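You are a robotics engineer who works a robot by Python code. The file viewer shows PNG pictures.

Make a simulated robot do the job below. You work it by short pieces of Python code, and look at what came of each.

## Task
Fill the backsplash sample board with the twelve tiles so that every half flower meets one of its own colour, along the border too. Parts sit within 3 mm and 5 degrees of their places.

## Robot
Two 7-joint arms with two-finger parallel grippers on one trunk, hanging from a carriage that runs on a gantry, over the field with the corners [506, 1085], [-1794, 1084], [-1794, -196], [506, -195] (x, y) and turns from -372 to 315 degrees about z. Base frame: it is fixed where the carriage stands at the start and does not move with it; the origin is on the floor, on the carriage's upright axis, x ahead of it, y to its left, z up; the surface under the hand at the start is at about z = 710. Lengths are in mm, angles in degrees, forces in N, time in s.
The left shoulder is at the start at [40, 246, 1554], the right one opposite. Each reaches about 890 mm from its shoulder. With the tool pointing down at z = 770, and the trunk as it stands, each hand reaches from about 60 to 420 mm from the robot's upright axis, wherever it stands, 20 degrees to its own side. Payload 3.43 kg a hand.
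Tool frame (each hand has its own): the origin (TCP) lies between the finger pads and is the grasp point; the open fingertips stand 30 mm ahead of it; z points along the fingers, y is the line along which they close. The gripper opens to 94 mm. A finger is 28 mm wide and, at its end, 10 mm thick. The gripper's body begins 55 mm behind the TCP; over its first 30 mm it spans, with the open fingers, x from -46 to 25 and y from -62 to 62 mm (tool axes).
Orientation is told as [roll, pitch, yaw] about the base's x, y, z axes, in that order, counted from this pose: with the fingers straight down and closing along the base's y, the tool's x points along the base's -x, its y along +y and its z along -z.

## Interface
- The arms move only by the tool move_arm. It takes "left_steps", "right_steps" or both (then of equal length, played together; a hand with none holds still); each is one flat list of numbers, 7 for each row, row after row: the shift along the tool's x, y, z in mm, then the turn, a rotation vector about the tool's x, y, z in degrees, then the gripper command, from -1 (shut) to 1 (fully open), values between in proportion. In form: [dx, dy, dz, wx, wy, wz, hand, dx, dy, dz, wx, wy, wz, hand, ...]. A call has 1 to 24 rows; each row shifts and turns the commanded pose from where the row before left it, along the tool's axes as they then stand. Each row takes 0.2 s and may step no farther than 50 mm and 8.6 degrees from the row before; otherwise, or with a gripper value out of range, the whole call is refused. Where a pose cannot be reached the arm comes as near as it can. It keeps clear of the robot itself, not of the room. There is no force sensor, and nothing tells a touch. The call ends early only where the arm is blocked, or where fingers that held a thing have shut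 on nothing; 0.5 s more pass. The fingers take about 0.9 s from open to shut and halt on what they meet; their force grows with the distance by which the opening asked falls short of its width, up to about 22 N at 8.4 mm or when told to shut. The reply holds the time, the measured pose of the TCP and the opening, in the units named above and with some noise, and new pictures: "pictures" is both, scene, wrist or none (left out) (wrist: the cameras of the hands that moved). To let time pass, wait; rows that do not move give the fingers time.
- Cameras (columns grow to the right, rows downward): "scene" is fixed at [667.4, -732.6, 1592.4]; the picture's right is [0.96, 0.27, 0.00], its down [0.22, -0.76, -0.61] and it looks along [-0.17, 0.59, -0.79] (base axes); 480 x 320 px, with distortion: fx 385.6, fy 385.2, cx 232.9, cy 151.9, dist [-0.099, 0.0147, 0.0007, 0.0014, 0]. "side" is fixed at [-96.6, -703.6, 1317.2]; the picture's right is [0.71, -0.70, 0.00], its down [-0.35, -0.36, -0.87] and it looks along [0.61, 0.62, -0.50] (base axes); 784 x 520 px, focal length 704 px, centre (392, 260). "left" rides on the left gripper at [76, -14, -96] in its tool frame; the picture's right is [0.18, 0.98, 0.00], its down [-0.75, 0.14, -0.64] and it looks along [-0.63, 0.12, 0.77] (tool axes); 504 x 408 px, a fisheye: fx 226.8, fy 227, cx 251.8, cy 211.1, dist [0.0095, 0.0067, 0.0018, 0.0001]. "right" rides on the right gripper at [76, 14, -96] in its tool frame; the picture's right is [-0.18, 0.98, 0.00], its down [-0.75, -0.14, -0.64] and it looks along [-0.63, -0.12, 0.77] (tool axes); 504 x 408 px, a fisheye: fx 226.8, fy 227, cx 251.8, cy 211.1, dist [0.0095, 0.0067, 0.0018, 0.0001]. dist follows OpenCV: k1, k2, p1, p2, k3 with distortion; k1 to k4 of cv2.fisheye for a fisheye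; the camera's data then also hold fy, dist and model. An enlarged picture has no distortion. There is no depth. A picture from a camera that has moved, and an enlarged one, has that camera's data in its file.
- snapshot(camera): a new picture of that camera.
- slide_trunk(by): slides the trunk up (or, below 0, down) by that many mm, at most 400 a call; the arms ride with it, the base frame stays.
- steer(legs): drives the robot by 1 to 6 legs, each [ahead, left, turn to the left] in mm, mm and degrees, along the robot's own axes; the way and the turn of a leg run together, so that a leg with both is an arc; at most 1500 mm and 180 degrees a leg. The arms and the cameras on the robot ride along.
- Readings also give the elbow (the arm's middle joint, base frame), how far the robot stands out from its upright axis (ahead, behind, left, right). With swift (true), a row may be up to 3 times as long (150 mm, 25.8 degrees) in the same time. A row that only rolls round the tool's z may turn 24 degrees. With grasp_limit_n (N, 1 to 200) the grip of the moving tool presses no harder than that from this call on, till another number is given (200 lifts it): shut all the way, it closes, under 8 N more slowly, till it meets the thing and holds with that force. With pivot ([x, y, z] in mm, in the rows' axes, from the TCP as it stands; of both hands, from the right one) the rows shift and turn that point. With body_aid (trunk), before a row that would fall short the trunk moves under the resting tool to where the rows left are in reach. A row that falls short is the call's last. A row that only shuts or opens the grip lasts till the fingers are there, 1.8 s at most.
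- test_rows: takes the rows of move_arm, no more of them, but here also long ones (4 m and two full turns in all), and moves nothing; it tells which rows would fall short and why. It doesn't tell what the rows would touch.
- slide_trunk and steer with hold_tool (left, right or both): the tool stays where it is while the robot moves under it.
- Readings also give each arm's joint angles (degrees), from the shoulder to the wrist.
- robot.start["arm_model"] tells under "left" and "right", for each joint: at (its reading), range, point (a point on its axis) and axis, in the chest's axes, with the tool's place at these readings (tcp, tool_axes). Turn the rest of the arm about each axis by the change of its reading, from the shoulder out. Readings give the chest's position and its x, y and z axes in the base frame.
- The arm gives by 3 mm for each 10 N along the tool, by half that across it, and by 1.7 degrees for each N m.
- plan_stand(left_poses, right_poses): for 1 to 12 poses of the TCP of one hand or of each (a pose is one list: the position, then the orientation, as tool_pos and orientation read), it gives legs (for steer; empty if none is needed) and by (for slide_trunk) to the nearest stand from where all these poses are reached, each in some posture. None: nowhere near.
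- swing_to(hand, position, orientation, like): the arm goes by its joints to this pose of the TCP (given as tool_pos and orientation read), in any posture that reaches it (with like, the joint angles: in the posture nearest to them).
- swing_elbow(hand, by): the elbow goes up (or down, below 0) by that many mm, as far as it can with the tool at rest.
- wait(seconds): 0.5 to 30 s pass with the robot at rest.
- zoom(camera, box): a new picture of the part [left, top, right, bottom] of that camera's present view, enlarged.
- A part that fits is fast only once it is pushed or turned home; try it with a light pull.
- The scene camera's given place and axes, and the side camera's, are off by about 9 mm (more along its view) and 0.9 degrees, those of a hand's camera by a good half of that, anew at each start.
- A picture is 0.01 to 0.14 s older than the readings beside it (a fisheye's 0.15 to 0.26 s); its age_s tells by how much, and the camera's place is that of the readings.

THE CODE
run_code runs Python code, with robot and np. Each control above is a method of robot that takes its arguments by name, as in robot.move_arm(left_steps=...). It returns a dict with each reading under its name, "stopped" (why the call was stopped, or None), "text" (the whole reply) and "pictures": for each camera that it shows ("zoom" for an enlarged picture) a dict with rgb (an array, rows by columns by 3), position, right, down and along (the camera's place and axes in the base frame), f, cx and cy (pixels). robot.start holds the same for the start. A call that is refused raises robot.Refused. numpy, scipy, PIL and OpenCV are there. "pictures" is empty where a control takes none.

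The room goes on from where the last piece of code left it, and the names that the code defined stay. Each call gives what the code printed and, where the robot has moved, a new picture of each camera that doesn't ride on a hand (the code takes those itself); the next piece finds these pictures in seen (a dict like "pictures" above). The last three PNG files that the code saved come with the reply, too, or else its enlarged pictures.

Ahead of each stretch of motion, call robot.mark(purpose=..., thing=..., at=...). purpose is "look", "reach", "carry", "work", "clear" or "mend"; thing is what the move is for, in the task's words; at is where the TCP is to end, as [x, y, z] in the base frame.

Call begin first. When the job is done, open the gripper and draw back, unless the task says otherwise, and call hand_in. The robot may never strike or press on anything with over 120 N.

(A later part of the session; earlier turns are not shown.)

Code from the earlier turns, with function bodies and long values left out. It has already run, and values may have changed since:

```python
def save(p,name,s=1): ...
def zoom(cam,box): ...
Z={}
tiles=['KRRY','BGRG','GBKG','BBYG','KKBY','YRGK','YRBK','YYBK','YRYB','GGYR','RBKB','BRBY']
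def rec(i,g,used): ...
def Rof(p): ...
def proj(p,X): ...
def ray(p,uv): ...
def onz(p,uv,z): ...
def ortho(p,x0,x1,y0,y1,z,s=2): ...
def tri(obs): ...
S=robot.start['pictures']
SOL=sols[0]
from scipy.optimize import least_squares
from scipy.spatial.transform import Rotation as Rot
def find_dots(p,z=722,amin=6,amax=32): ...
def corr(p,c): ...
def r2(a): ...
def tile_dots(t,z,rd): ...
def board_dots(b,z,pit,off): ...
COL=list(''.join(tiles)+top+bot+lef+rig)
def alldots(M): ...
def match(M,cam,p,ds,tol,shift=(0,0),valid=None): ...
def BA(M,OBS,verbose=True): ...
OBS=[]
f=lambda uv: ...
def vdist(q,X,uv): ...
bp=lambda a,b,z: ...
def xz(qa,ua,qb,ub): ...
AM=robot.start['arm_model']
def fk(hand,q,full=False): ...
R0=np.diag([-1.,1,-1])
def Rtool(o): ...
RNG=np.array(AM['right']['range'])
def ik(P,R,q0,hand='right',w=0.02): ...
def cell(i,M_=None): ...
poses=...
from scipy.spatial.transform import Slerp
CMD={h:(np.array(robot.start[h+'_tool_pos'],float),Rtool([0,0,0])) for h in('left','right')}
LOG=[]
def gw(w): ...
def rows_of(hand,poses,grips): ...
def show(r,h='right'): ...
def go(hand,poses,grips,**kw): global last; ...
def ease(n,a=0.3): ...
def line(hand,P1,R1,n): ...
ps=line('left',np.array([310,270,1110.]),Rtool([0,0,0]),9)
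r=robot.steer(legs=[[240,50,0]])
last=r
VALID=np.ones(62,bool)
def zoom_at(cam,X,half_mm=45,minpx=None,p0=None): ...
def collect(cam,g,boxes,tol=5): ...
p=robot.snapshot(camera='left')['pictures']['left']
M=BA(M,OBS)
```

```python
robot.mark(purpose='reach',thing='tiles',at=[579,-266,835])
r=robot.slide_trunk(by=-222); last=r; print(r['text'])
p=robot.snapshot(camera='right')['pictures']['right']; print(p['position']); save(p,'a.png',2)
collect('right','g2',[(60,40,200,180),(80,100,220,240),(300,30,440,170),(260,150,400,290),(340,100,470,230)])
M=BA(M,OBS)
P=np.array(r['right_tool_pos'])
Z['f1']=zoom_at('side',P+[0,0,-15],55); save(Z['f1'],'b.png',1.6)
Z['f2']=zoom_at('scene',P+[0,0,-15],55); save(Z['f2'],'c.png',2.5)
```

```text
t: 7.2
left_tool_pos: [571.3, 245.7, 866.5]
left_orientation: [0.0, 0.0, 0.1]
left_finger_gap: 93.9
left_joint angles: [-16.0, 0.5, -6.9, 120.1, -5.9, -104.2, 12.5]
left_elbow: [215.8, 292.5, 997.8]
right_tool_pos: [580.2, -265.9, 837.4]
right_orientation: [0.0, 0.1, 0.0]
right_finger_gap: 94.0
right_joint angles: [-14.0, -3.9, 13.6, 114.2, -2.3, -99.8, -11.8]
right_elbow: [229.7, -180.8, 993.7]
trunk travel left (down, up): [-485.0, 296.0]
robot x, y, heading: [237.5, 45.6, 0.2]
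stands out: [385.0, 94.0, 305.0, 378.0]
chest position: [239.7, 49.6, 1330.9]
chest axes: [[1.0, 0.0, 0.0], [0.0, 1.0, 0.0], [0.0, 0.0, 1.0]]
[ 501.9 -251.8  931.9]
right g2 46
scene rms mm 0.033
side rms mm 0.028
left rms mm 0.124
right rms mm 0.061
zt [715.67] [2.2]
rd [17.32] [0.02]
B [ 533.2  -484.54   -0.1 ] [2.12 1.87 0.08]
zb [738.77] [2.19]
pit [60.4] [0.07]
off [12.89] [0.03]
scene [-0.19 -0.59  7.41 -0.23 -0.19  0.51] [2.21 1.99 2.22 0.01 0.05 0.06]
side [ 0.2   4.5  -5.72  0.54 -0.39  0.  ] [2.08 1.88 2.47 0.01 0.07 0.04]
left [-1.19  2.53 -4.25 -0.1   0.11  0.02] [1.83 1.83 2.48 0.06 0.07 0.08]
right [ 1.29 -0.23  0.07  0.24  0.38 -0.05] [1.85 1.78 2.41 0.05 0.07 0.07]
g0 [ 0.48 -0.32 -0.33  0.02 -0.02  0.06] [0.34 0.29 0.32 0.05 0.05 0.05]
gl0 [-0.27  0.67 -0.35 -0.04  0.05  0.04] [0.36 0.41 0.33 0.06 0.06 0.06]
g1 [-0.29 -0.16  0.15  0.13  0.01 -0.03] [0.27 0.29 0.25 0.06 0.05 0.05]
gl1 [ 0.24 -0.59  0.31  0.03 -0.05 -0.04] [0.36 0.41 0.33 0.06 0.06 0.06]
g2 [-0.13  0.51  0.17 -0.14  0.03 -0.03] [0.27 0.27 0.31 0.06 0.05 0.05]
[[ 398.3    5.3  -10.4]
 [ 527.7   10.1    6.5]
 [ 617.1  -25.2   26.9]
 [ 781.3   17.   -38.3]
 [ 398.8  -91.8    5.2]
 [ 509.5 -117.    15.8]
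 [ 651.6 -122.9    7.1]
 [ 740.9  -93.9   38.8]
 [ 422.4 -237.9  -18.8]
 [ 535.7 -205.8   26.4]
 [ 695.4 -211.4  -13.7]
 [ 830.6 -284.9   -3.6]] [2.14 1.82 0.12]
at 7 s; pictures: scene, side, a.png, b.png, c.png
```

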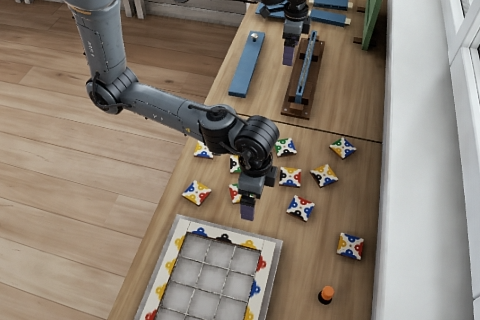

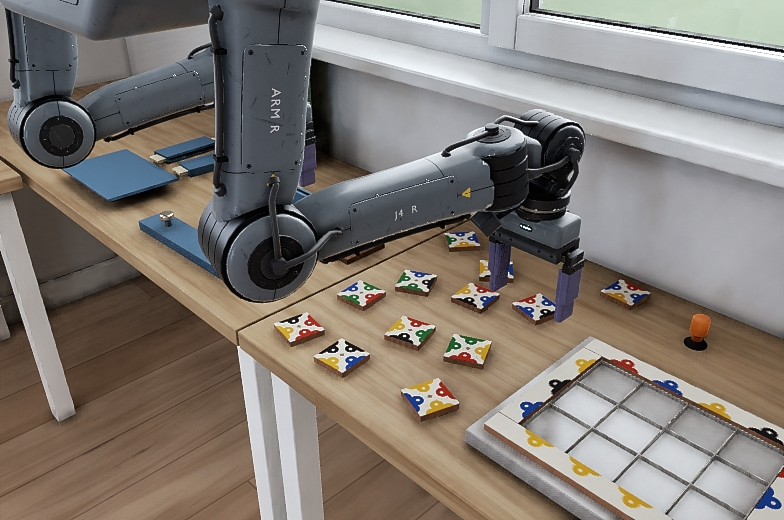

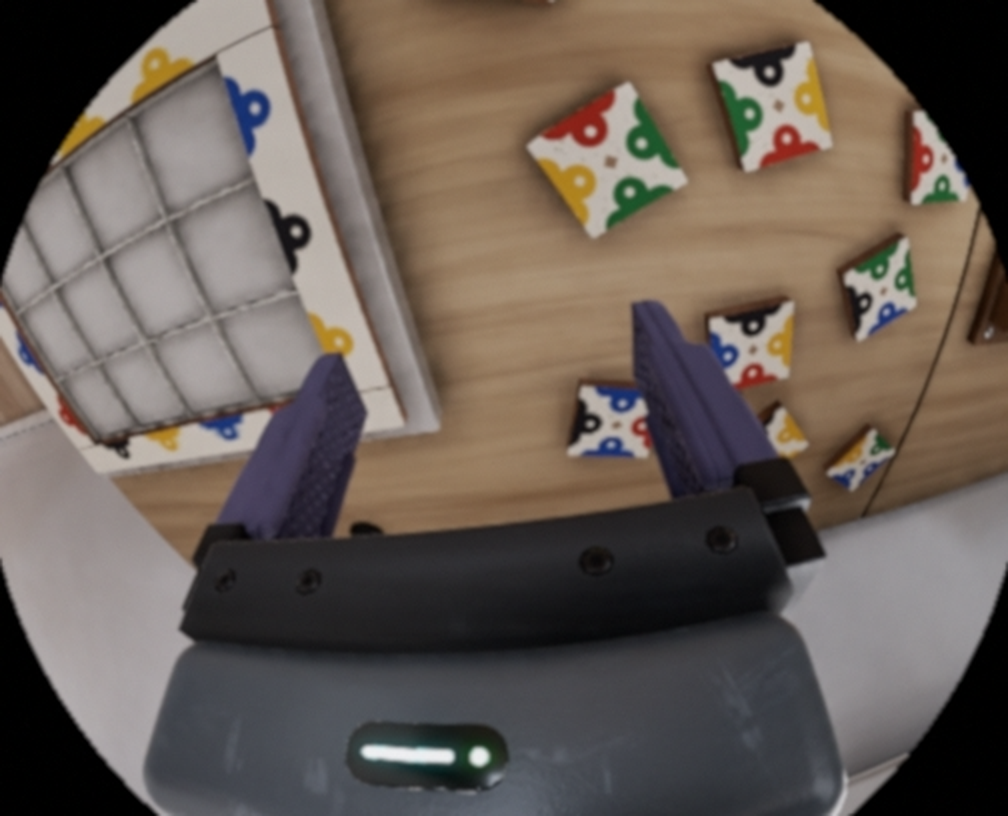

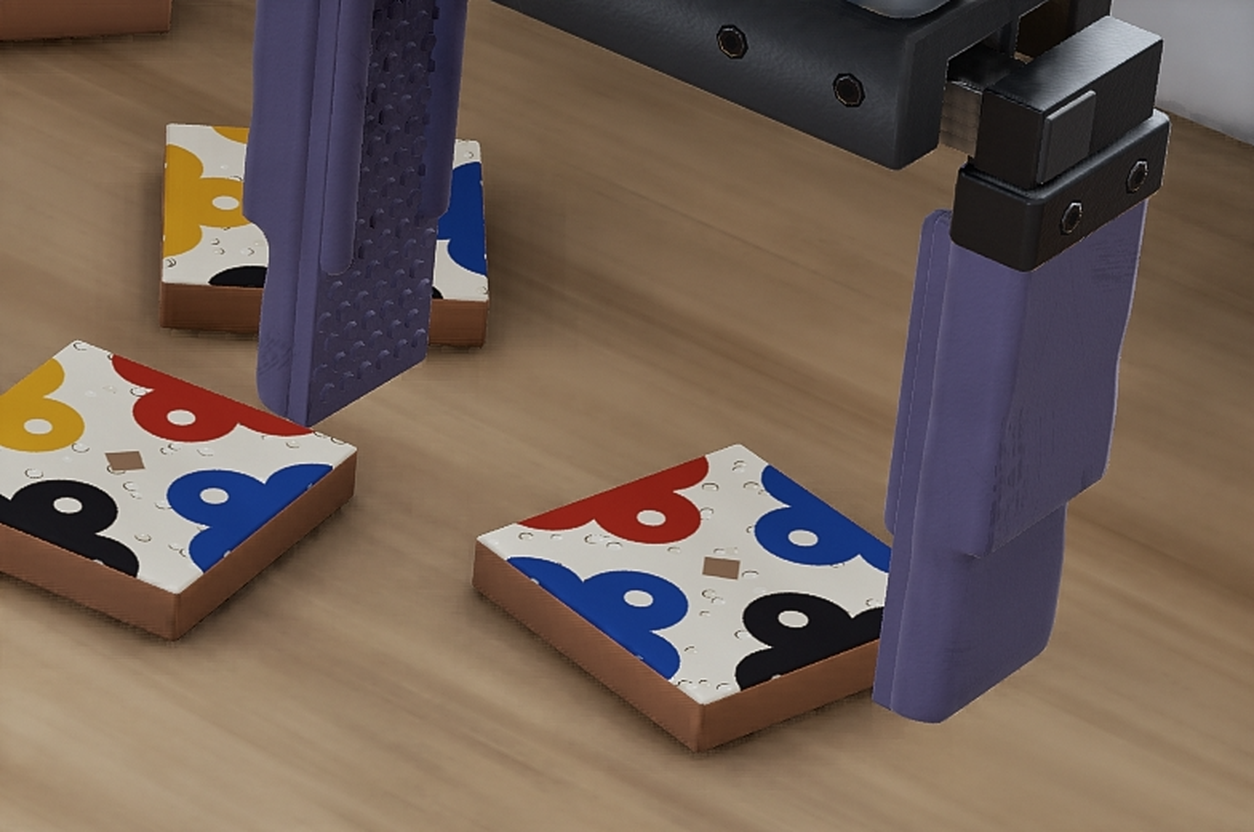

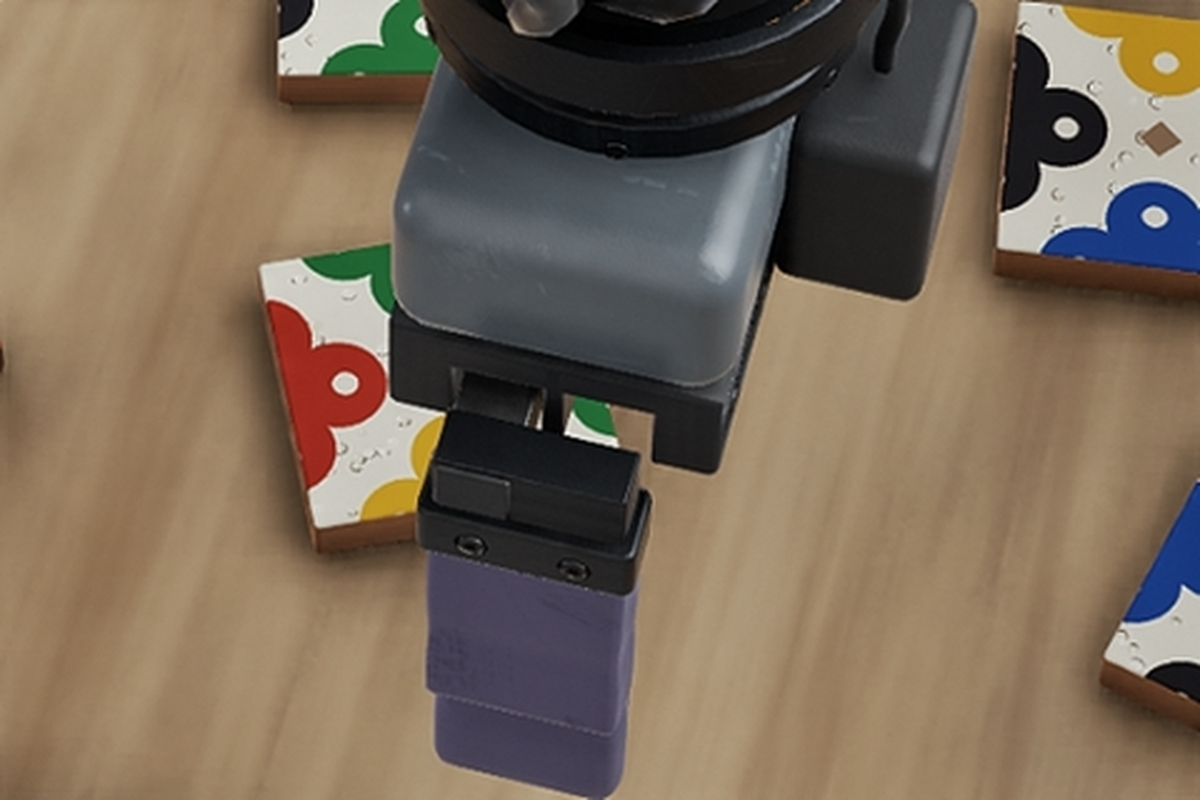

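```python
Z['h1']=zoom('right',[285,130,369,214]); Z['h2']=zoom('right',[125,150,209,234])
save(np.hstack([Z['h2']['rgb'],Z['h1']['rgb']]),'a.png',1.6)
```

```text
at 7 s; pictures: a.png
```

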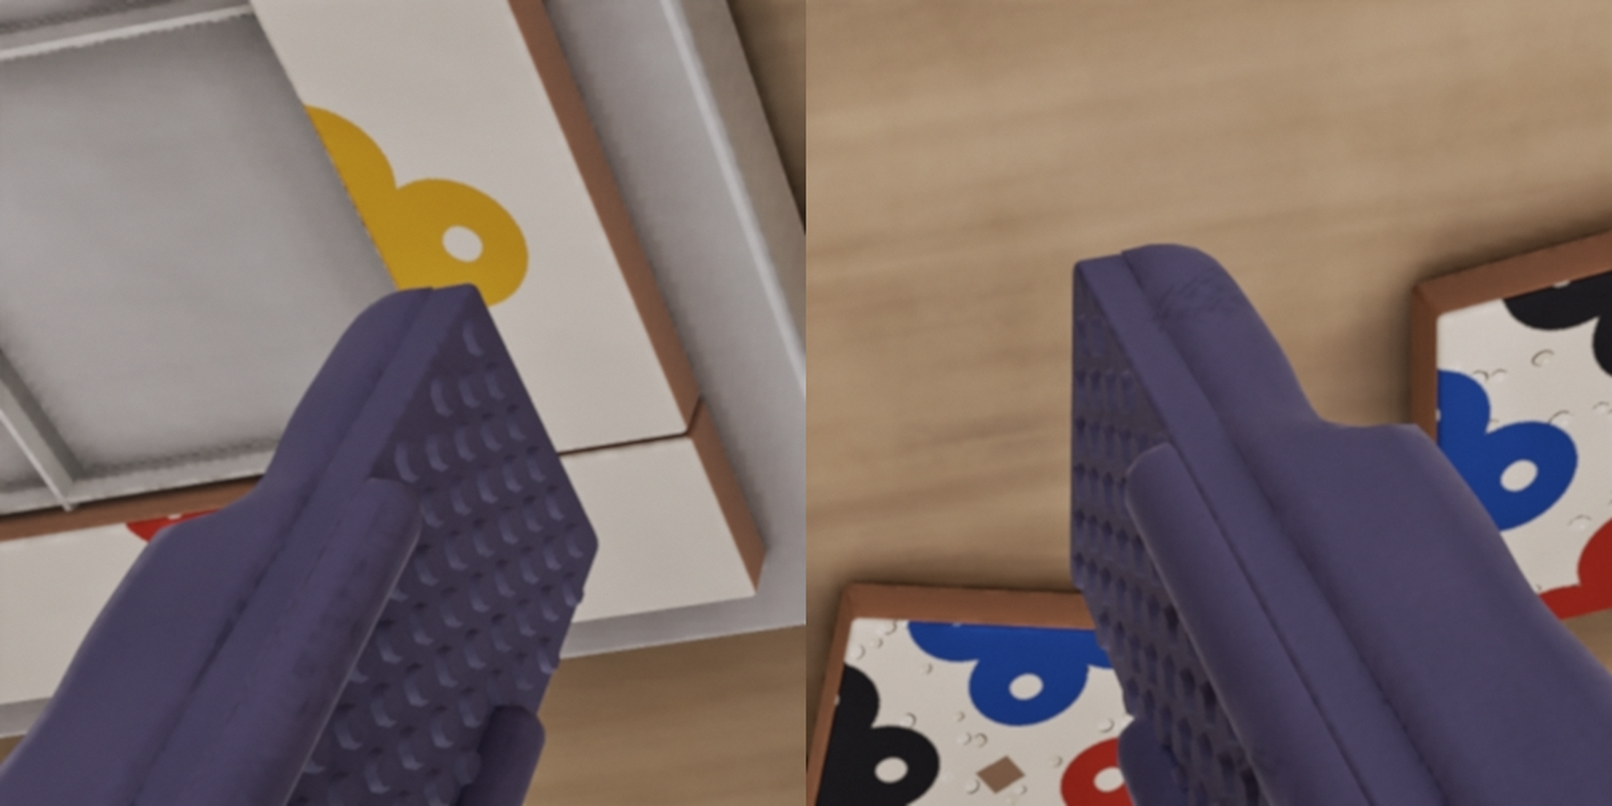

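```python
cr=M['right']+M['g2']; qs=corr(Z['f1'],M['side']); qa=corr(Z['h1'],cr); qb=corr(Z['h2'],cr)
A1=tri([(qs,f((308,426))),(qa,f((1076-806.4,262)))]); A2=tri([(qs,f((425,361))),(qa,f((1071-806.4,576)))]); A3=tri([(qs,f((873,701))),(qb,f((475,284)))])
for a in (A1,A2,A3): print(a[0].round(2),np.round(a[1],2))
A4=onz(qb,f([(599,545)]),A3[0][2])[0]; print(A4)
tipc=(A1[0]+A2[0]+A3[0]+A4)/4; print('tip centre',tipc,'-> TCP',tipc+[0,0,30])
print('cam',qa['position'],qa['position']-tipc-[0,0,30])
print('fk',fk('right',last['right_joint angles'])[0]+last['chest position'])
```

```text
[ 567.2  -220.9   803.37] [0.14 0.14]
[ 596.61 -220.24  801.58] [0.63 0.63]
[ 566.71 -317.69  803.55] [0.21 0.21]
[ 594.62205098 -318.04516518  803.55265783]
tip centre [ 581.2851995  -269.21840307  803.01516843] -> TCP [ 581.2851995  -269.21840307  833.01516843]
cam [ 502.4764464  -250.7306612   931.89199098] [-78.80875309  18.48774187  98.87682255]
fk [ 577.9524774  -266.06604355  835.07633905]
at 7 s; pictures: none, as the robot has not moved
```

```python
TCP0=np.array([581.0,-269.3,833.3]); Rt0=Rtool([0,0.05,0])
CAM_P=Rt0.T@(qa['position']-TCP0); CAM_R=Rof(qa)@Rt0   # rows: cam axes in tool frame
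CMD['right']=(TCP0.copy(),Rtool([0,0,0]))
zt=M['zt'][0]; zb=M['zb'][0]; rd=M['rd'][0]
WORLD=alldots(M)   # updated as tiles are placed
def camfrom(p,P,R):
    q=dict(p); q['position']=P+R@CAM_P; q['right'],q['down'],q['along']=CAM_R@R.T; return q
def eul(R): return Rot.from_matrix(R@R0).as_euler('xyz',degrees=True)
HB=[(190,130,300,240),(70,10,250,170),(230,0,410,160),(30,120,190,280),(310,100,470,260)]
def hand_dots(P,R,z):
    out=[]
    for b in HB:
        p=zoom('right',b); out.append((p,find_dots(camfrom(p,P,R),z,5,40)))
    return out
def locate(z,held=None,tol=6,verbose=True):
    global HD
    P,R=CMD['right']; HD=hand_dots(P,R,z); ob=[]; hob=[]
    for n,(p,ds) in enumerate(HD):
        q=camfrom(p,P,R)
        for d in ds:
            dr=ray(q,[d[:2]])[0]
            if held is not None:
                t,L=held; W=P+L@R.T; e=np.linalg.norm(np.cross(W-q['position'],dr),axis=1); j=e.argmin()
                if e[j]<5:
                    if n==0: hob.append((p,j,d))
                    continue
            e=np.linalg.norm(np.cross(WORLD-q['position'],dr),axis=1); e[~VALID]=99; e[np.array(COL)!=d[2]]=99; j=e.argmin()
            if e[j]<tol: ob.append((p,j,d))
    def pose(x): return P+x[:3],Rot.from_rotvec(np.radians(x[3:])).as_matrix()@R
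    def res(x):
        P1,R1=pose(x)
        return np.concatenate([(proj(camfrom(p,P1,R1),WORLD[j])-d[:2])*d[3]/.12 for p,j,d in ob]+[x[:3]/3,x[3:]/.4])
    s=least_squares(res,np.zeros(6),loss='soft_l1',f_scale=2); P1,R1=pose(s.x)
    sd=np.sqrt(np.diag(np.linalg.inv(s.jac.T@s.jac)))
    if verbose: print('   located n=%d rms %.2f'%(len(ob),.12*np.sqrt(np.mean(s.fun[:-6]**2))),'TCP',P1.round(2),eul(R1).round(2),'err',s.x.round(2),'sd',sd.round(2))
    out=dict(P=P1,R=R1,err=s.x,n=len(ob),sd=sd)
    if held is not None:
        t,L=held; c=L.mean(0)
        def Lx(x): return c+x[:3]+(L-c)@Rot.from_rotvec(np.radians(x[3:])).as_matrix().T
        def res2(x):
            W=P1+Lx(x)@R1.T
            return np.concatenate([(proj(camfrom(p,P1,R1),W[j])-d[:2])*d[3]/.04 for p,j,d in hob]+[x[:3]/3,x[3:]/3])
        s2=least_squares(res2,np.zeros(6)); out['L']=Lx(s2.x); out['hx']=s2.x; out['hn']=len(hob)
        if verbose: print('   held n=%d rms %.3f'%(len(hob),.04*np.sqrt(np.mean(s2.fun[:-6]**2))),'centre in tool',out['L'].mean(0).round(2),'change',s2.x.round(2))
    return out
def sstep(u): u=np.clip(u,0,1); return u*u*(3-2*u)
def arc(P1,o1,zc,o0=None,up=14,dn=12,vmax=44,wmax=7.6,nmin=6):
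    """flowing path: rise, travel at height zc while turning, sink. orientation by euler angles (unwrapped)"""
    P,R=CMD['right']; o0=eul(R) if o0 is None else np.array(o0,float); o1=np.array(o1,float); P1=np.array(P1,float)
    u=np.linspace(0,1,801); d=P1-P; L=np.linalg.norm(d[:2]); e=np.r_[d[:2]/max(L,1e-6),0]; k=min(45,L/3)
    za=max(zc,P[2]) if up else P[2]
    cp=[P]+([P+[0,0,min(up,za-P[2])],np.r_[P[:2],za]] if up else [])+[np.r_[P[:2],za]+e*k,np.r_[P1[:2],zc]-e*k,np.r_[P1[:2],zc],P1+[0,0,min(dn,zc-P1[2])],P1]
    from scipy.interpolate import BSpline
    n=len(cp); C=BSpline(np.r_[0,0,0,np.linspace(0,1,n-2),1,1,1],np.array(cp),3)(u)
    pr_=np.clip((C-P)@e/max(L,1e-6),0,1)
    ang=np.linalg.norm(o1-o0)
    dC=np.diff(C,axis=0)*[1,1,1.8]
    cost=np.r_[0,np.cumsum(np.maximum(np.linalg.norm(dC,axis=1)/vmax,np.abs(np.diff(pr_))*ang/wmax)+1e-9)]
    for N in range(nmin,49):
        s=ease(N,min(.35,2.6/N))
        if np.diff(np.r_[0,s]).max()*cost[-1]<=1.0 or (N==24 and np.diff(np.r_[0,s]).max()*cost[-1]<=1.11): break
    uu=np.interp(s*cost[-1],cost,u)
    return [(np.array([np.interp(x,u,C[:,i]) for i in range(3)]),Rtool(o0+(o1-o0)*np.interp(x,u,pr_))) for x in uu]
def check(ps,g=0):
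    tx=robot.test_rows(right_steps=rows_of('right',ps,[g]*len(ps)))['text']; print('   rows',len(ps),tx); return 'short' not in tx or 'no row' in tx.lower() or 'none' in tx.lower()
t=6; T=M['T'][t]
ps=arc(np.r_[T[:2],zt+42],[0,0,T[2]],zt+70,up=0)
print(np.array([p for p,_ in ps]).round())
if check(ps):
    robot.mark(purpose='reach',thing='tile',at=[float(T[0]),float(T[1]),743.])
    r=go('right',ps,gw(72)); loc=locate(zt)
    save(robot.snapshot(camera='right')['pictures']['right'],'a.png',2)
    Z['f1']=zoom_at('side',np.r_[T[:2],zt+10],55); save(Z['f1'],'b.png',1.6)
```

```text
[[ 587. -257.  833.]
 [ 601. -227.  825.]
 [ 616. -196.  811.]
 [ 630. -167.  795.]
 [ 647. -133.  783.]
 [ 652. -123.  765.]
 [ 652. -123.  758.]]
   rows 7 every row is in reach
t 9.1 stop None pos [649.5, -120.2, 760.5] ori [0.0, 0.3, 6.7] gap 71.8 q [-2.3, 0.5, -11.7, 90.8, -0.4, -88.6, 5.3] chest [239.8, 49.7, 1330.8]
   cmd [ 651.6 -122.9  757.7]
   located n=21 rms 0.09 TCP [ 651.45 -121.83  756.67] [-0.05  0.4   6.79] err [-0.13  1.04 -1.   -0.1   0.39 -0.28] sd [0.04 0.05 0.04 0.01 0.03 0.01]
at 9 s; pictures: scene, side, a.png, b.png
```

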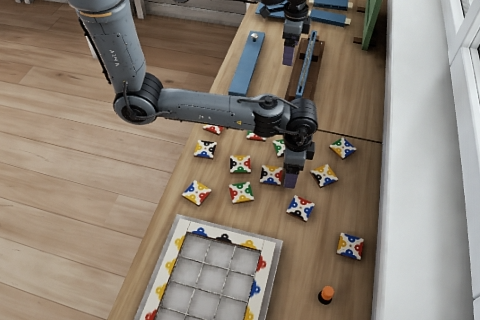

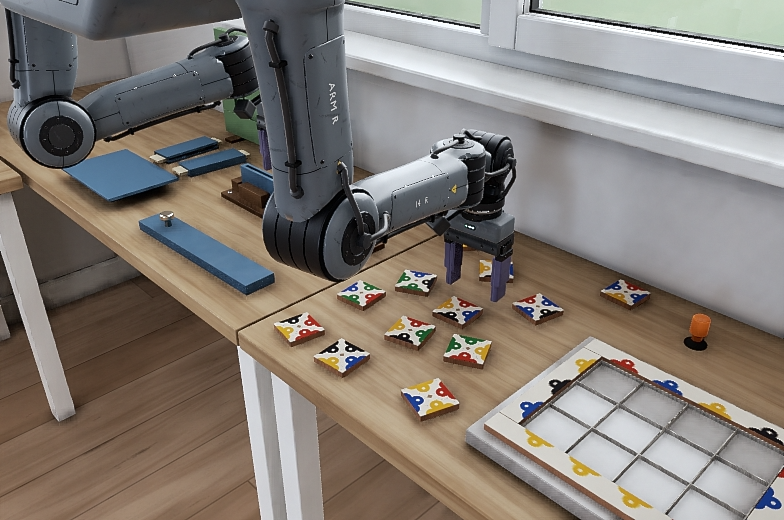

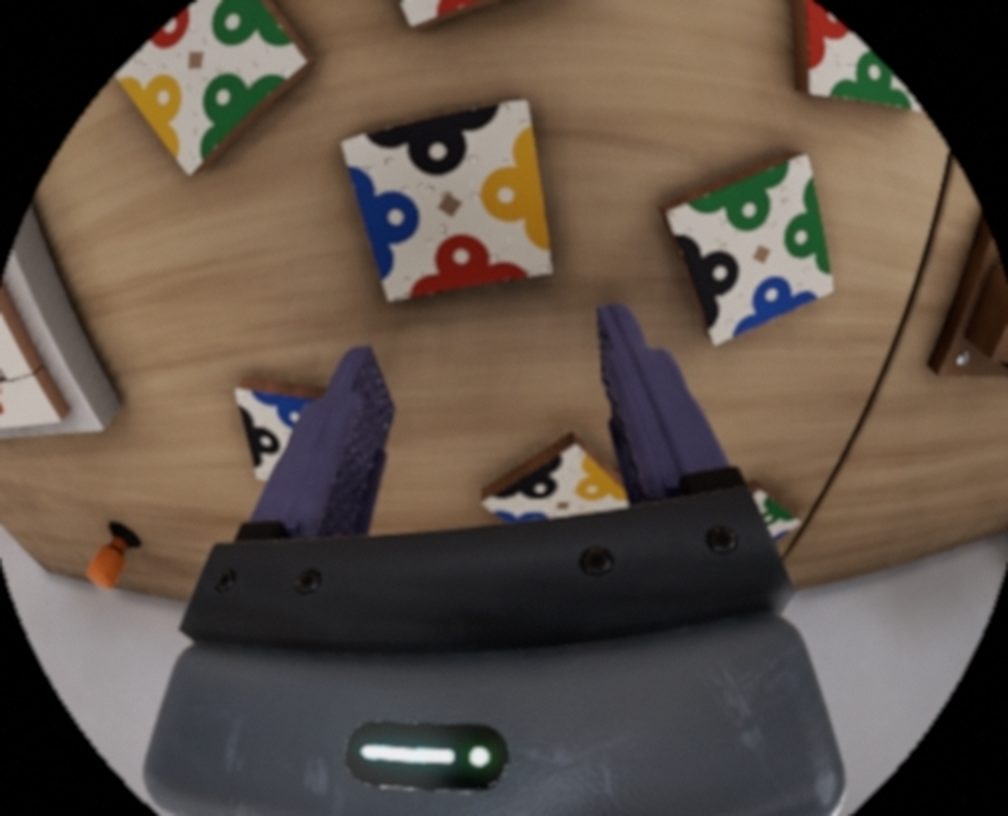

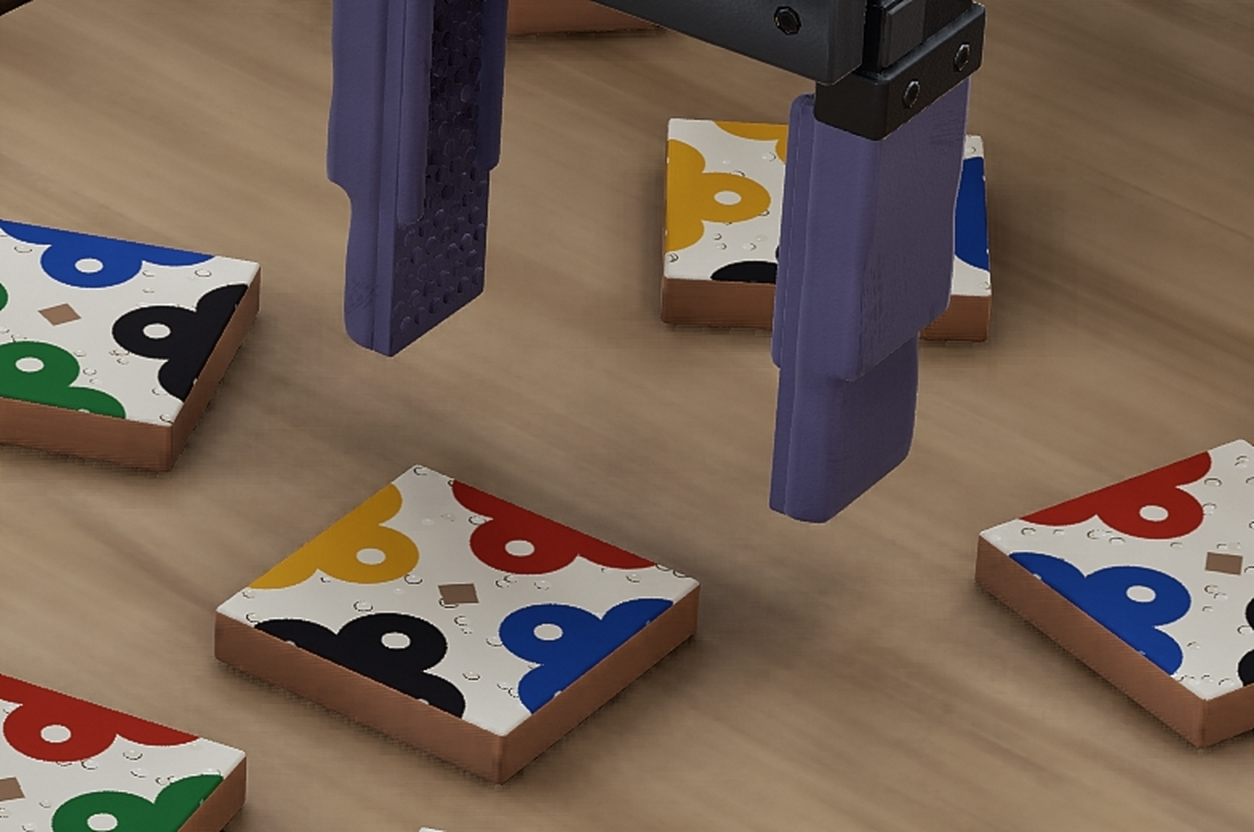

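```python
def fit_tile(t,pts,c0,rad=26):
    near=[(X,k) for X,k in pts if np.linalg.norm(X[:2]-c0[:2])<rad and k in tiles[t]]
    if len(near)<2: return None
    def res(x):
        D=tile_dots(x,0,rd)[:,:2]
        return np.concatenate([min((D[j]-X[:2] for j in range(4) if tiles[t][j]==k),key=np.linalg.norm) for X,k in near])
    s=min((least_squares(res,np.r_[c0[:2],c0[2]+a]) for a in(0,-30,30)),key=lambda s:s.cost)
    return s.x,len(near),np.sqrt(np.mean(s.fun**2))
def fixed_pts(X,z,half=45,cams=('scene','side')):
    o={}
    for cam in cams:
        p=zoom_at(cam,np.r_[X[:2],z],half); o[cam]=[]
        if p is None: continue
        q=corr(p,M[cam]); o[cam]=[(onz(q,[d[:2]],z)[0],d[2]) for d in find_dots(q,z)]
    return o
def hand_pts(loc,z):
    return [(onz(camfrom(p,loc['P'],loc['R']),[d[:2]],z)[0],d[2]) for p,ds in HD for d in ds]
c6=np.r_[onz(corr(Z['f1'],M['side']),f([(458,594)]),zt)[0,:2],7]
print('hand',fit_tile(6,hand_pts(loc,zt),c6))
TT=M['T'].copy()
for t in range(12):
    c0=c6 if t==6 else TT[t]
    o=fixed_pts(c0,zt); ft=fit_tile(t,o['scene']+o['side'],c0)
    print(t,None if ft is None else (ft[0].round(2),(ft[0]-M['T'][t]).round(2),ft[1],round(ft[2],2)))
o=fixed_pts(M['B'][:2]+[0,60],zb,100)
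for cam in o: print(cam,[np.linalg.norm(WORLD[48:]-X,axis=1).min().round(2) for X,k in o[cam]])
```

```text
hand (array([ 600.49006815, -130.47008236,    6.13847721]), 5, np.float64(0.019322621682491714))
0 (array([398.28,   5.2 , -10.42]), array([-0.02, -0.11,  0.02]), 5, np.float64(0.03))
1 (array([527.66,  10.03,   6.62]), array([-0.03, -0.07,  0.13]), 5, np.float64(0.12))
2 (array([617.11, -25.3 ,  27.  ]), array([-0.03, -0.09,  0.08]), 6, np.float64(0.05))
3 (array([781.19,  16.93, -38.35]), array([-0.12, -0.11, -0.02]), 4, np.float64(0.03))
4 (array([398.78, -91.83,   5.14]), array([ 0.01, -0.07, -0.02]), 8, np.float64(0.04))
5 (array([ 509.53, -117.08,   15.86]), array([ 0.03, -0.04,  0.02]), 8, np.float64(0.07))
6 (array([ 600.51, -130.47,    6.14]), array([-51.07,  -7.6 ,  -0.94]), 8, np.float64(0.02))
7 (array([740.9 , -93.87,  38.95]), array([0.04, 0.06, 0.14]), 5, np.float64(0.07))
8 (array([ 422.34, -237.98,  -18.76]), array([-0.01, -0.04,  0.01]), 8, np.float64(0.05))
9 (array([ 535.72, -205.81,   26.36]), array([-0.  , -0.04, -0.01]), 8, np.float64(0.03))
10 (array([ 695.44, -211.38,  -13.67]), array([0.03, 0.01, 0.01]), 8, np.float64(0.09))
11 (array([ 830.62, -284.92,   -3.57]), array([ 0., -0.,  0.]), 8, np.float64(0.07))
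scene [np.float64(0.26), np.float64(0.22), np.float64(0.24), np.float64(0.21), np.float64(0.21), np.float64(0.2), np.float64(0.18), np.float64(0.18), np.float64(0.14), np.float64(0.18)]
side [np.float64(0.19), np.float64(0.18), np.float64(0.14), np.float64(0.17), np.float64(0.12), np.float64(0.13), np.float64(0.07), np.float64(0.08)]
at 9 s; pictures: 119_zoom.png, 120_zoom.png, 121_zoom.png
```

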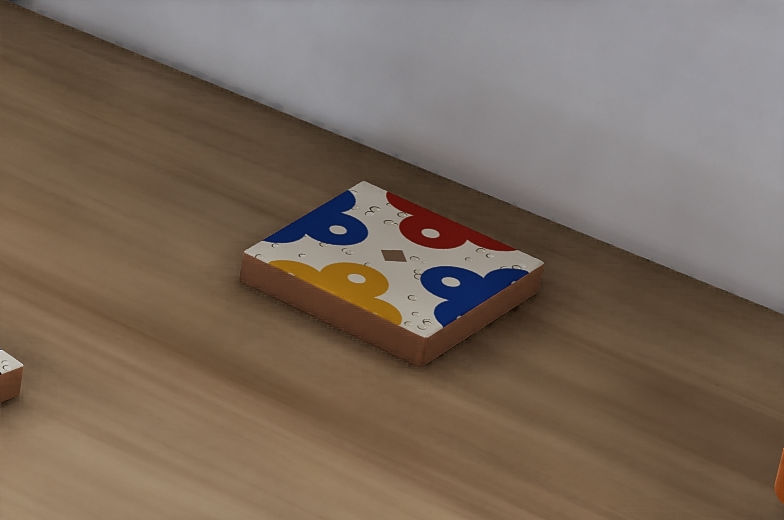

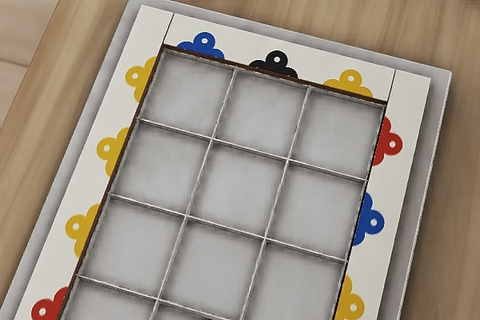

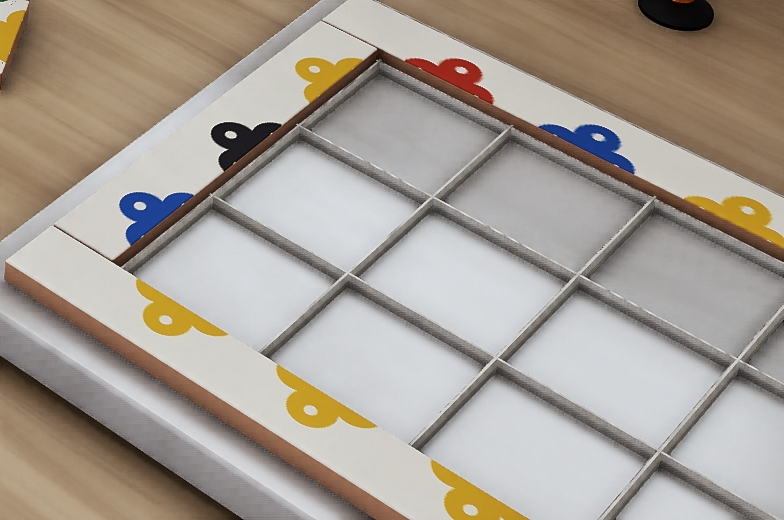

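```python
TT[6]=[600.5,-130.47,6.14]; WORLD[24:28]=tile_dots(TT[6],zt,rd)
def comp(P,R,err): return np.array(P)-err[:3],Rot.from_rotvec(np.radians(-err[3:])).as_matrix()@R
DEPTH=4.5
t=6; Pg,Rg=comp(np.r_[TT[t,:2],zt+30-DEPTH],Rtool([0,0,TT[t,2]]),loc['err'])
ps=line('right',Pg,Rg,5); z0=CMD['right'][0][2]
ps=[(np.r_[p[:2],z0+(Pg[2]-z0)*s],R) for (p,R),s in zip(ps,[.02,.15,.45,.82,1])]
robot.mark(purpose='reach',thing='tile',at=[float(v) for v in Pg])
r=go('right',ps,gw(72)); loc=locate(zt)
ft=fit_tile(t,hand_pts(loc,zt),TT[t]); print(ft,'depth',zt+30-loc['P'][2])
if ft and np.linalg.norm(ft[0][:2]-loc['P'][:2])<2 and abs(zt+30-loc['P'][2]-DEPTH)<1:
    r=go('right',[CMD['right']],-1)
    VALID[4*t:4*t+4]=False
    L=(WORLD[4*t:4*t+4]-loc['P'])@loc['R']
    loc=locate(zt,held=(t,L))
save(robot.snapshot(camera='right')['pictures']['right'],'a.png',2)
Z['f1']=zoom_at('side',np.r_[TT[t,:2],zt+10],55); save(Z['f1'],'b.png',1.6)
```

```text
t 10.4 stop None pos [597.4, -128.3, 743.8] ori [0.1, -0.3, 6.3] gap 71.8 q [-10.7, 2.2, -11.8, 96.6, 0.0, -85.3, 5.7] chest [239.7, 49.6, 1330.8]
   cmd [ 600.6 -131.5  742.2]
   located n=32 rms 0.06 TCP [ 602.41 -129.87  741.21] [ 0.1  -0.28  6.31] err [ 1.77  1.64 -0.95  0.03  0.13 -0.11] sd [0.04 0.04 0.05 0.03 0.05 0.01]
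(array([ 600.52169693, -130.45076286,    6.11978696]), 9, np.float64(0.0925928622430033)) depth 4.453504353511562
t 11.7 stop None pos [597.6, -128.1, 743.8] ori [0.1, -0.3, 6.3] gap 55.4 q [-10.7, 2.2, -11.9, 96.6, 0.0, -85.3, 5.8] chest [239.7, 49.7, 1330.8]
   cmd [ 600.6 -131.5  742.2]
   located n=24 rms 0.04 TCP [ 600.5  -130.26  740.06] [ 0.07 -0.26  6.29] err [-0.13  1.25 -2.11 -0.01  0.15 -0.14] sd [0.04 0.05 0.06 0.03 0.05 0.01]
   held n=4 rms 0.027 centre in tool [ 0.02 -0.08 24.36] change [-2.07  0.35 -1.18 -0.07 -0.15 -0.03]
at 12 s; pictures: scene, side, a.png, b.png
```

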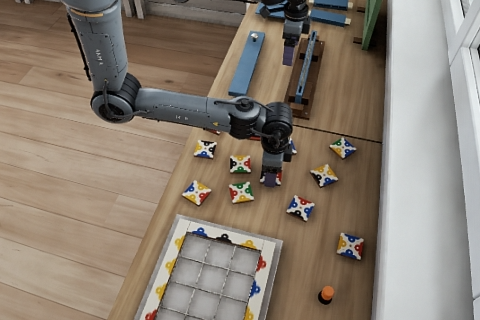

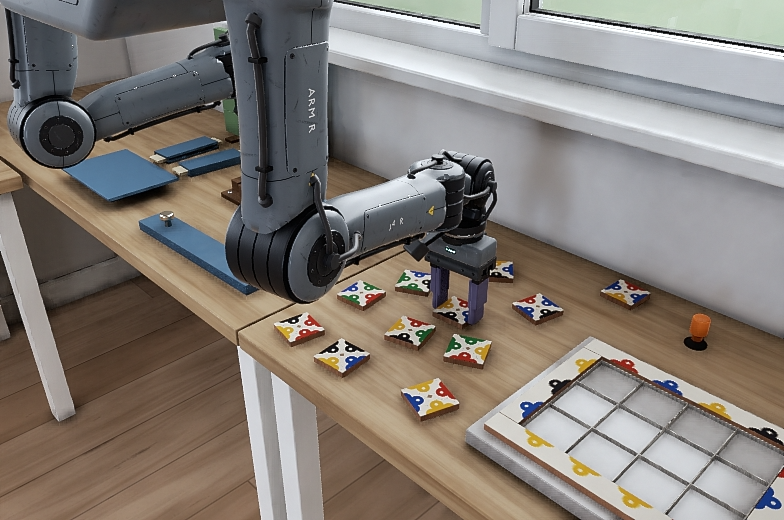

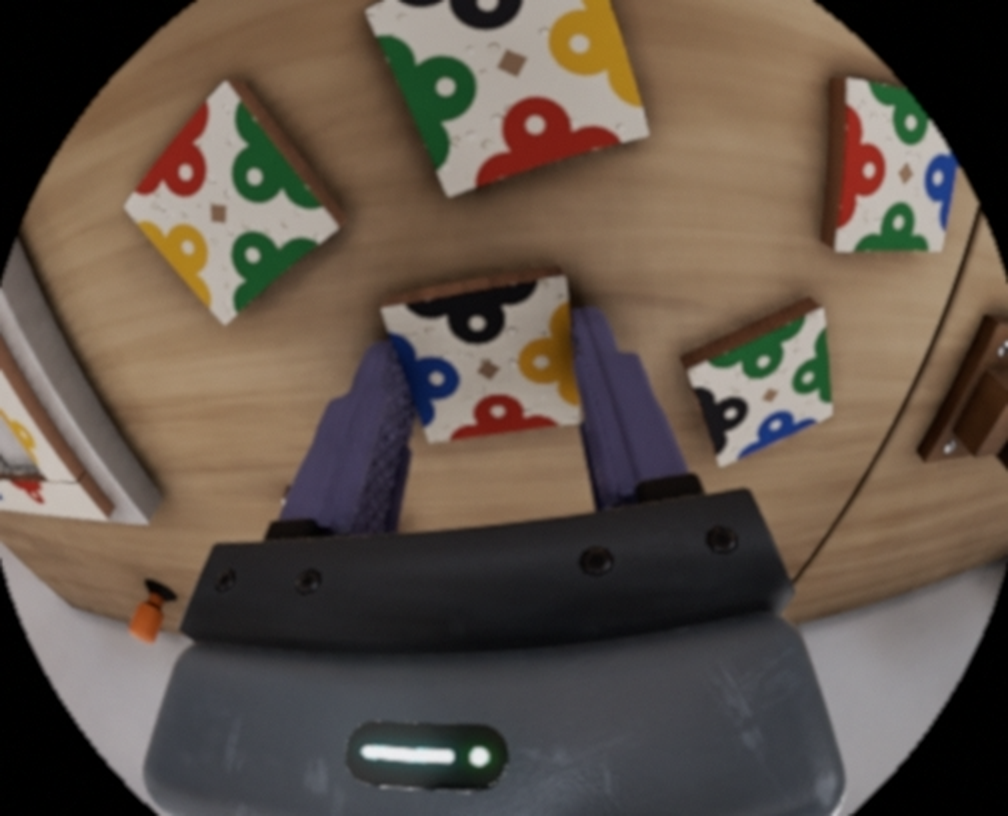

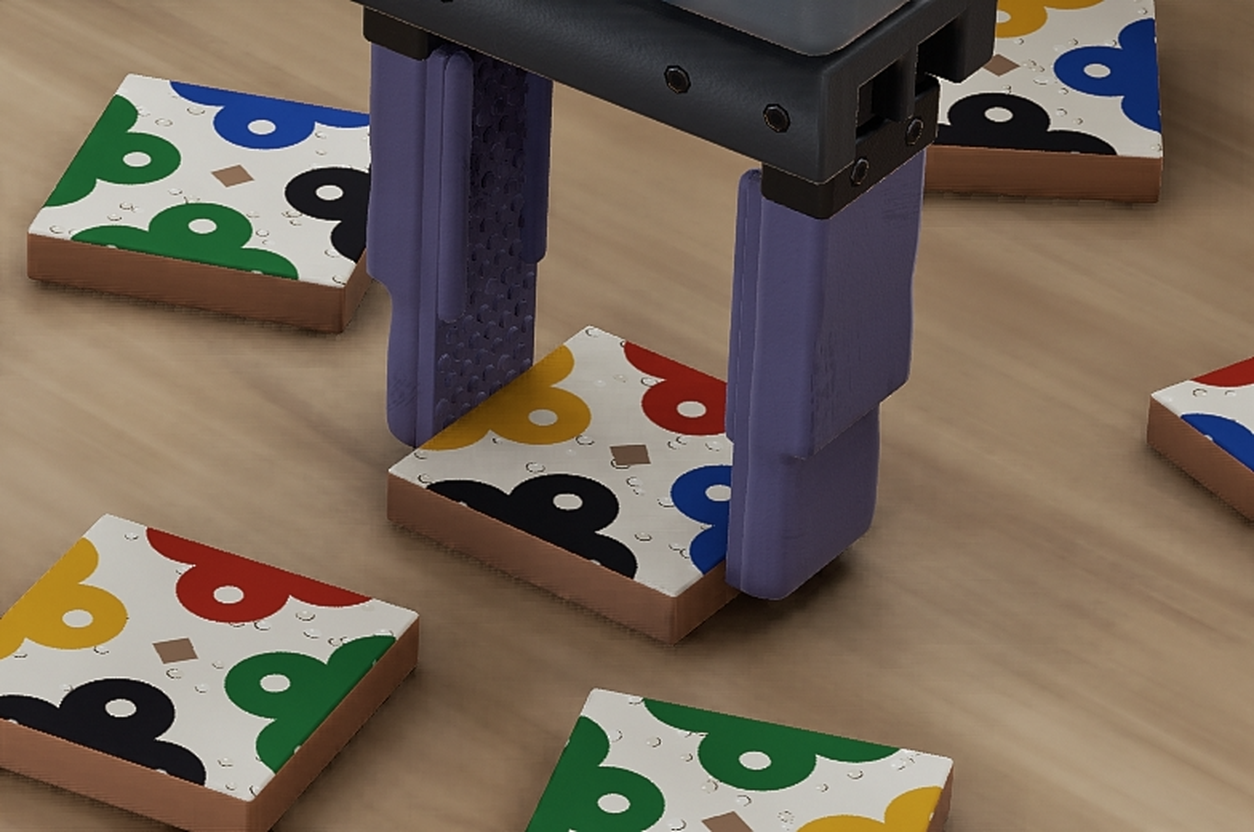

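```python
CELL={t:(i,k) for i,(t,k,s) in enumerate(SOL)}
def held_pose(L,P,R):
    W=P+L@R.T; c=W.mean(0); ex=W[1]-W[3]; ey=W[0]-W[2]
    yaw=np.degrees(np.arctan2(ex[1]-ey[0],ex[0]+ey[1])); n=np.cross(ex,ey); n/=np.linalg.norm(n)
    return c,yaw,n
wrap=lambda a:(a+180)%360-180
def place_pose(t,L,o,ztop):
    """TCP pose that puts held tile's top centre over its pocket at height ztop; o approx euler"""
    i,k=CELL[t]; o=np.array(o,float)
    c,yaw,n=held_pose(L,np.zeros(3),Rtool(o)); dy=wrap(90*k+M['B'][2]-yaw); assert abs(dy)<6,dy
    o[2]+=dy; c,yaw,n=held_pose(L,np.zeros(3),Rtool(o))
    return np.r_[cell(i),ztop]-c,o
def carry(t,L,o,o0=None,zc=None):
    P1,o1=place_pose(t,L,o,zb+18)
    ps=arc(P1,o1,zc or zb+80,o0=o0,up=20)
    ps=ps+[ps[-1]]*min(2,24-len(ps))
    if not check(ps): return None
    robot.mark(purpose='carry',thing='tile',at=[float(P1[0]),float(P1[1]),float(P1[2]-10)])
    r=go('right',ps,-1)
    loc=locate(zb+5,held=(t,L)); c,yaw,n=held_pose(loc['L'],loc['P'],loc['R'])
    print('   tile over pocket: off',(c[:2]-cell(CELL[t][0])).round(2),'top above border',round(c[2]-zb,2),'yaw',round(wrap(yaw-90*CELL[t][1]-M['B'][2]),2),'tilt',np.degrees(n[:2]).round(2),'read-loc',(r['right_tool_pos']-loc['P']).round(1))
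    return loc
def pics(X,z):
    save(robot.snapshot(camera='right')['pictures']['right'],'a.png',1.5)
    p=zoom_at('side',np.r_[X[:2],z],60)
    if p: save(p,'b.png',1.2)
L=loc['L']; loc=carry(6,L,[0,0,0]); pics(cell(10),zb+10)
```

```text
rows 18 every row is in reach
t 15.6 stop None pos [531.7, -571.1, 783.5] ori [0.1, 0.2, -0.1] gap 55.4 q [5.5, 8.8, 57.1, 79.8, -8.1, -90.4, -49.2] chest [239.7, 49.7, 1330.8]
   cmd [ 533.1 -575.1  781.1]
   located n=11 rms 0.03 TCP [ 532.86 -577.51  779.68] [ 0.1   0.38 -0.14] err [-0.2  -2.45 -1.44  0.1   0.38 -0.19] sd [0.07 0.06 0.1  0.03 0.04 0.01]
   held n=4 rms 0.028 centre in tool [-0.03 -0.08 24.37] change [-0.04 -0.    0.01  0.07 -0.   -0.01]
   tile over pocket: off [-0.32 -2.41] top above border 16.55 yaw -0.18 tilt [ 0.51 -0.  ] read-loc [-1.2  6.4  3.8]
at 16 s; pictures: scene, side, a.png, b.png
```

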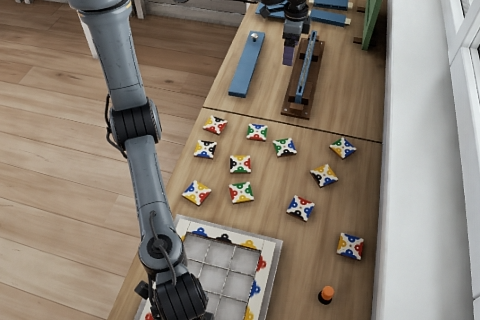

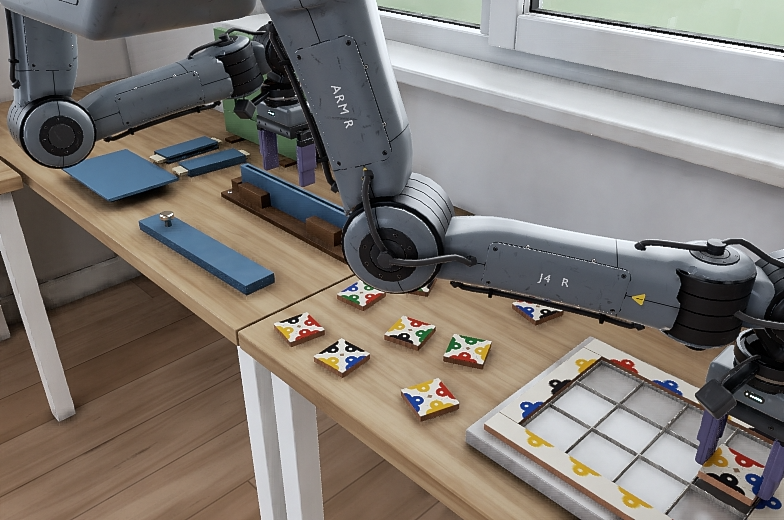

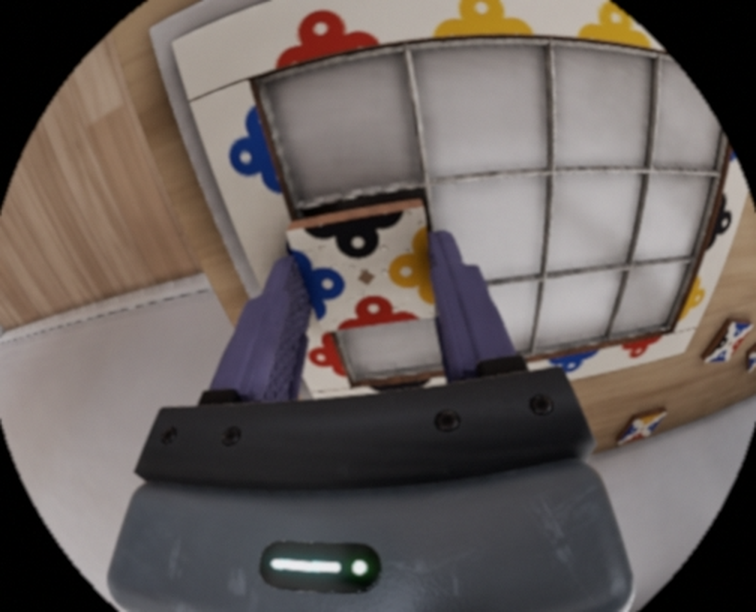

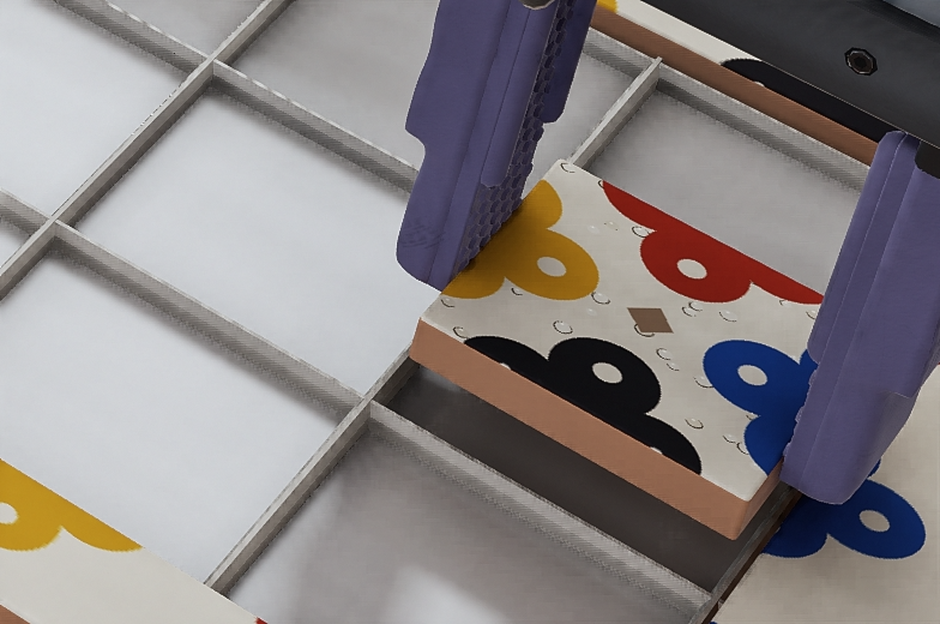

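```python
TIPS=np.array([[a*14,b*33,30.] for a in(-1,1) for b in(-1,1)])
def report(t,loc):
    c,yaw,n=held_pose(loc['L'],loc['P'],loc['R']); off=c[:2]-cell(CELL[t][0]); dy=wrap(yaw-90*CELL[t][1]-M['B'][2])
    tip=(loc['P']+TIPS@loc['R'].T)[:,2].min()-zb
    print('   off',off.round(2),'top',round(c[2]-zb,2),'yaw',round(dy,2),'tilt',np.degrees(n[:2]).round(2),'tips over border',round(tip,2))
    return off,c[2]-zb,dy,tip
def lower(t,loc,o,tipclear=0.5):
    L=loc['L']; P1,o1=place_pose(t,L,o,zb); R1=Rtool(o1)
    P1[2]+=max(0.3,zb+tipclear-(P1+TIPS@R1.T)[:,2].min())
    Pc,Rc=comp(P1,R1,loc['err']); P,R=CMD['right']; sl=Slerp([0,1],Rot.from_matrix([R,Rc]))
    ps=[(P+(Pc-P)*[a,a,b],sl(a).as_matrix()) for a,b in[(.7,.3),(1,.75),(1,1),(1,1)]]
    r=go('right',ps,-1); loc=locate(zb+3,held=(t,L)); return loc,report(t,loc)
c,yaw,n=held_pose(loc['L'],loc['P'],loc['R'])
o=fixed_pts(c,c[2],cams=('side',)); print('side check',fit_tile(6,o['side'],np.r_[c[:2],0]),c)
loc,rep=lower(6,loc,[0,0,0]); pics(cell(10),zb+5)
```

```text
side check (array([ 532.31264626, -576.91178615,   -0.36532951]), 4, np.float64(0.09930884087881599)) [ 532.72244094 -577.55196608  755.31674639]
t 16.7 stop None pos [532.1, -569.7, 774.1] ori [-0.2, -0.4, 0.4] gap 55.4 q [5.2, 8.3, 57.1, 78.9, -8.4, -88.3, -49.5] chest [239.7, 49.7, 1330.8]
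   cmd [ 533.2 -572.6  770.7]
   located n=10 rms 0.04 TCP [ 533.   -573.99  769.69] [-0.22 -0.23  0.37] err [-0.22 -1.39 -1.02 -0.13  0.15  0.14] sd [0.06 0.07 0.12 0.04 0.04 0.02]
   held n=4 rms 0.027 centre in tool [-0.03 -0.08 24.37] change [ 0.   -0.   -0.   -0.01  0.    0.  ]
   off [0.08 0.97] top 6.55 yaw 0.32 tilt [-0.1   0.31] tips over border 0.73
at 17 s; pictures: scene, side, a.png, b.png
```

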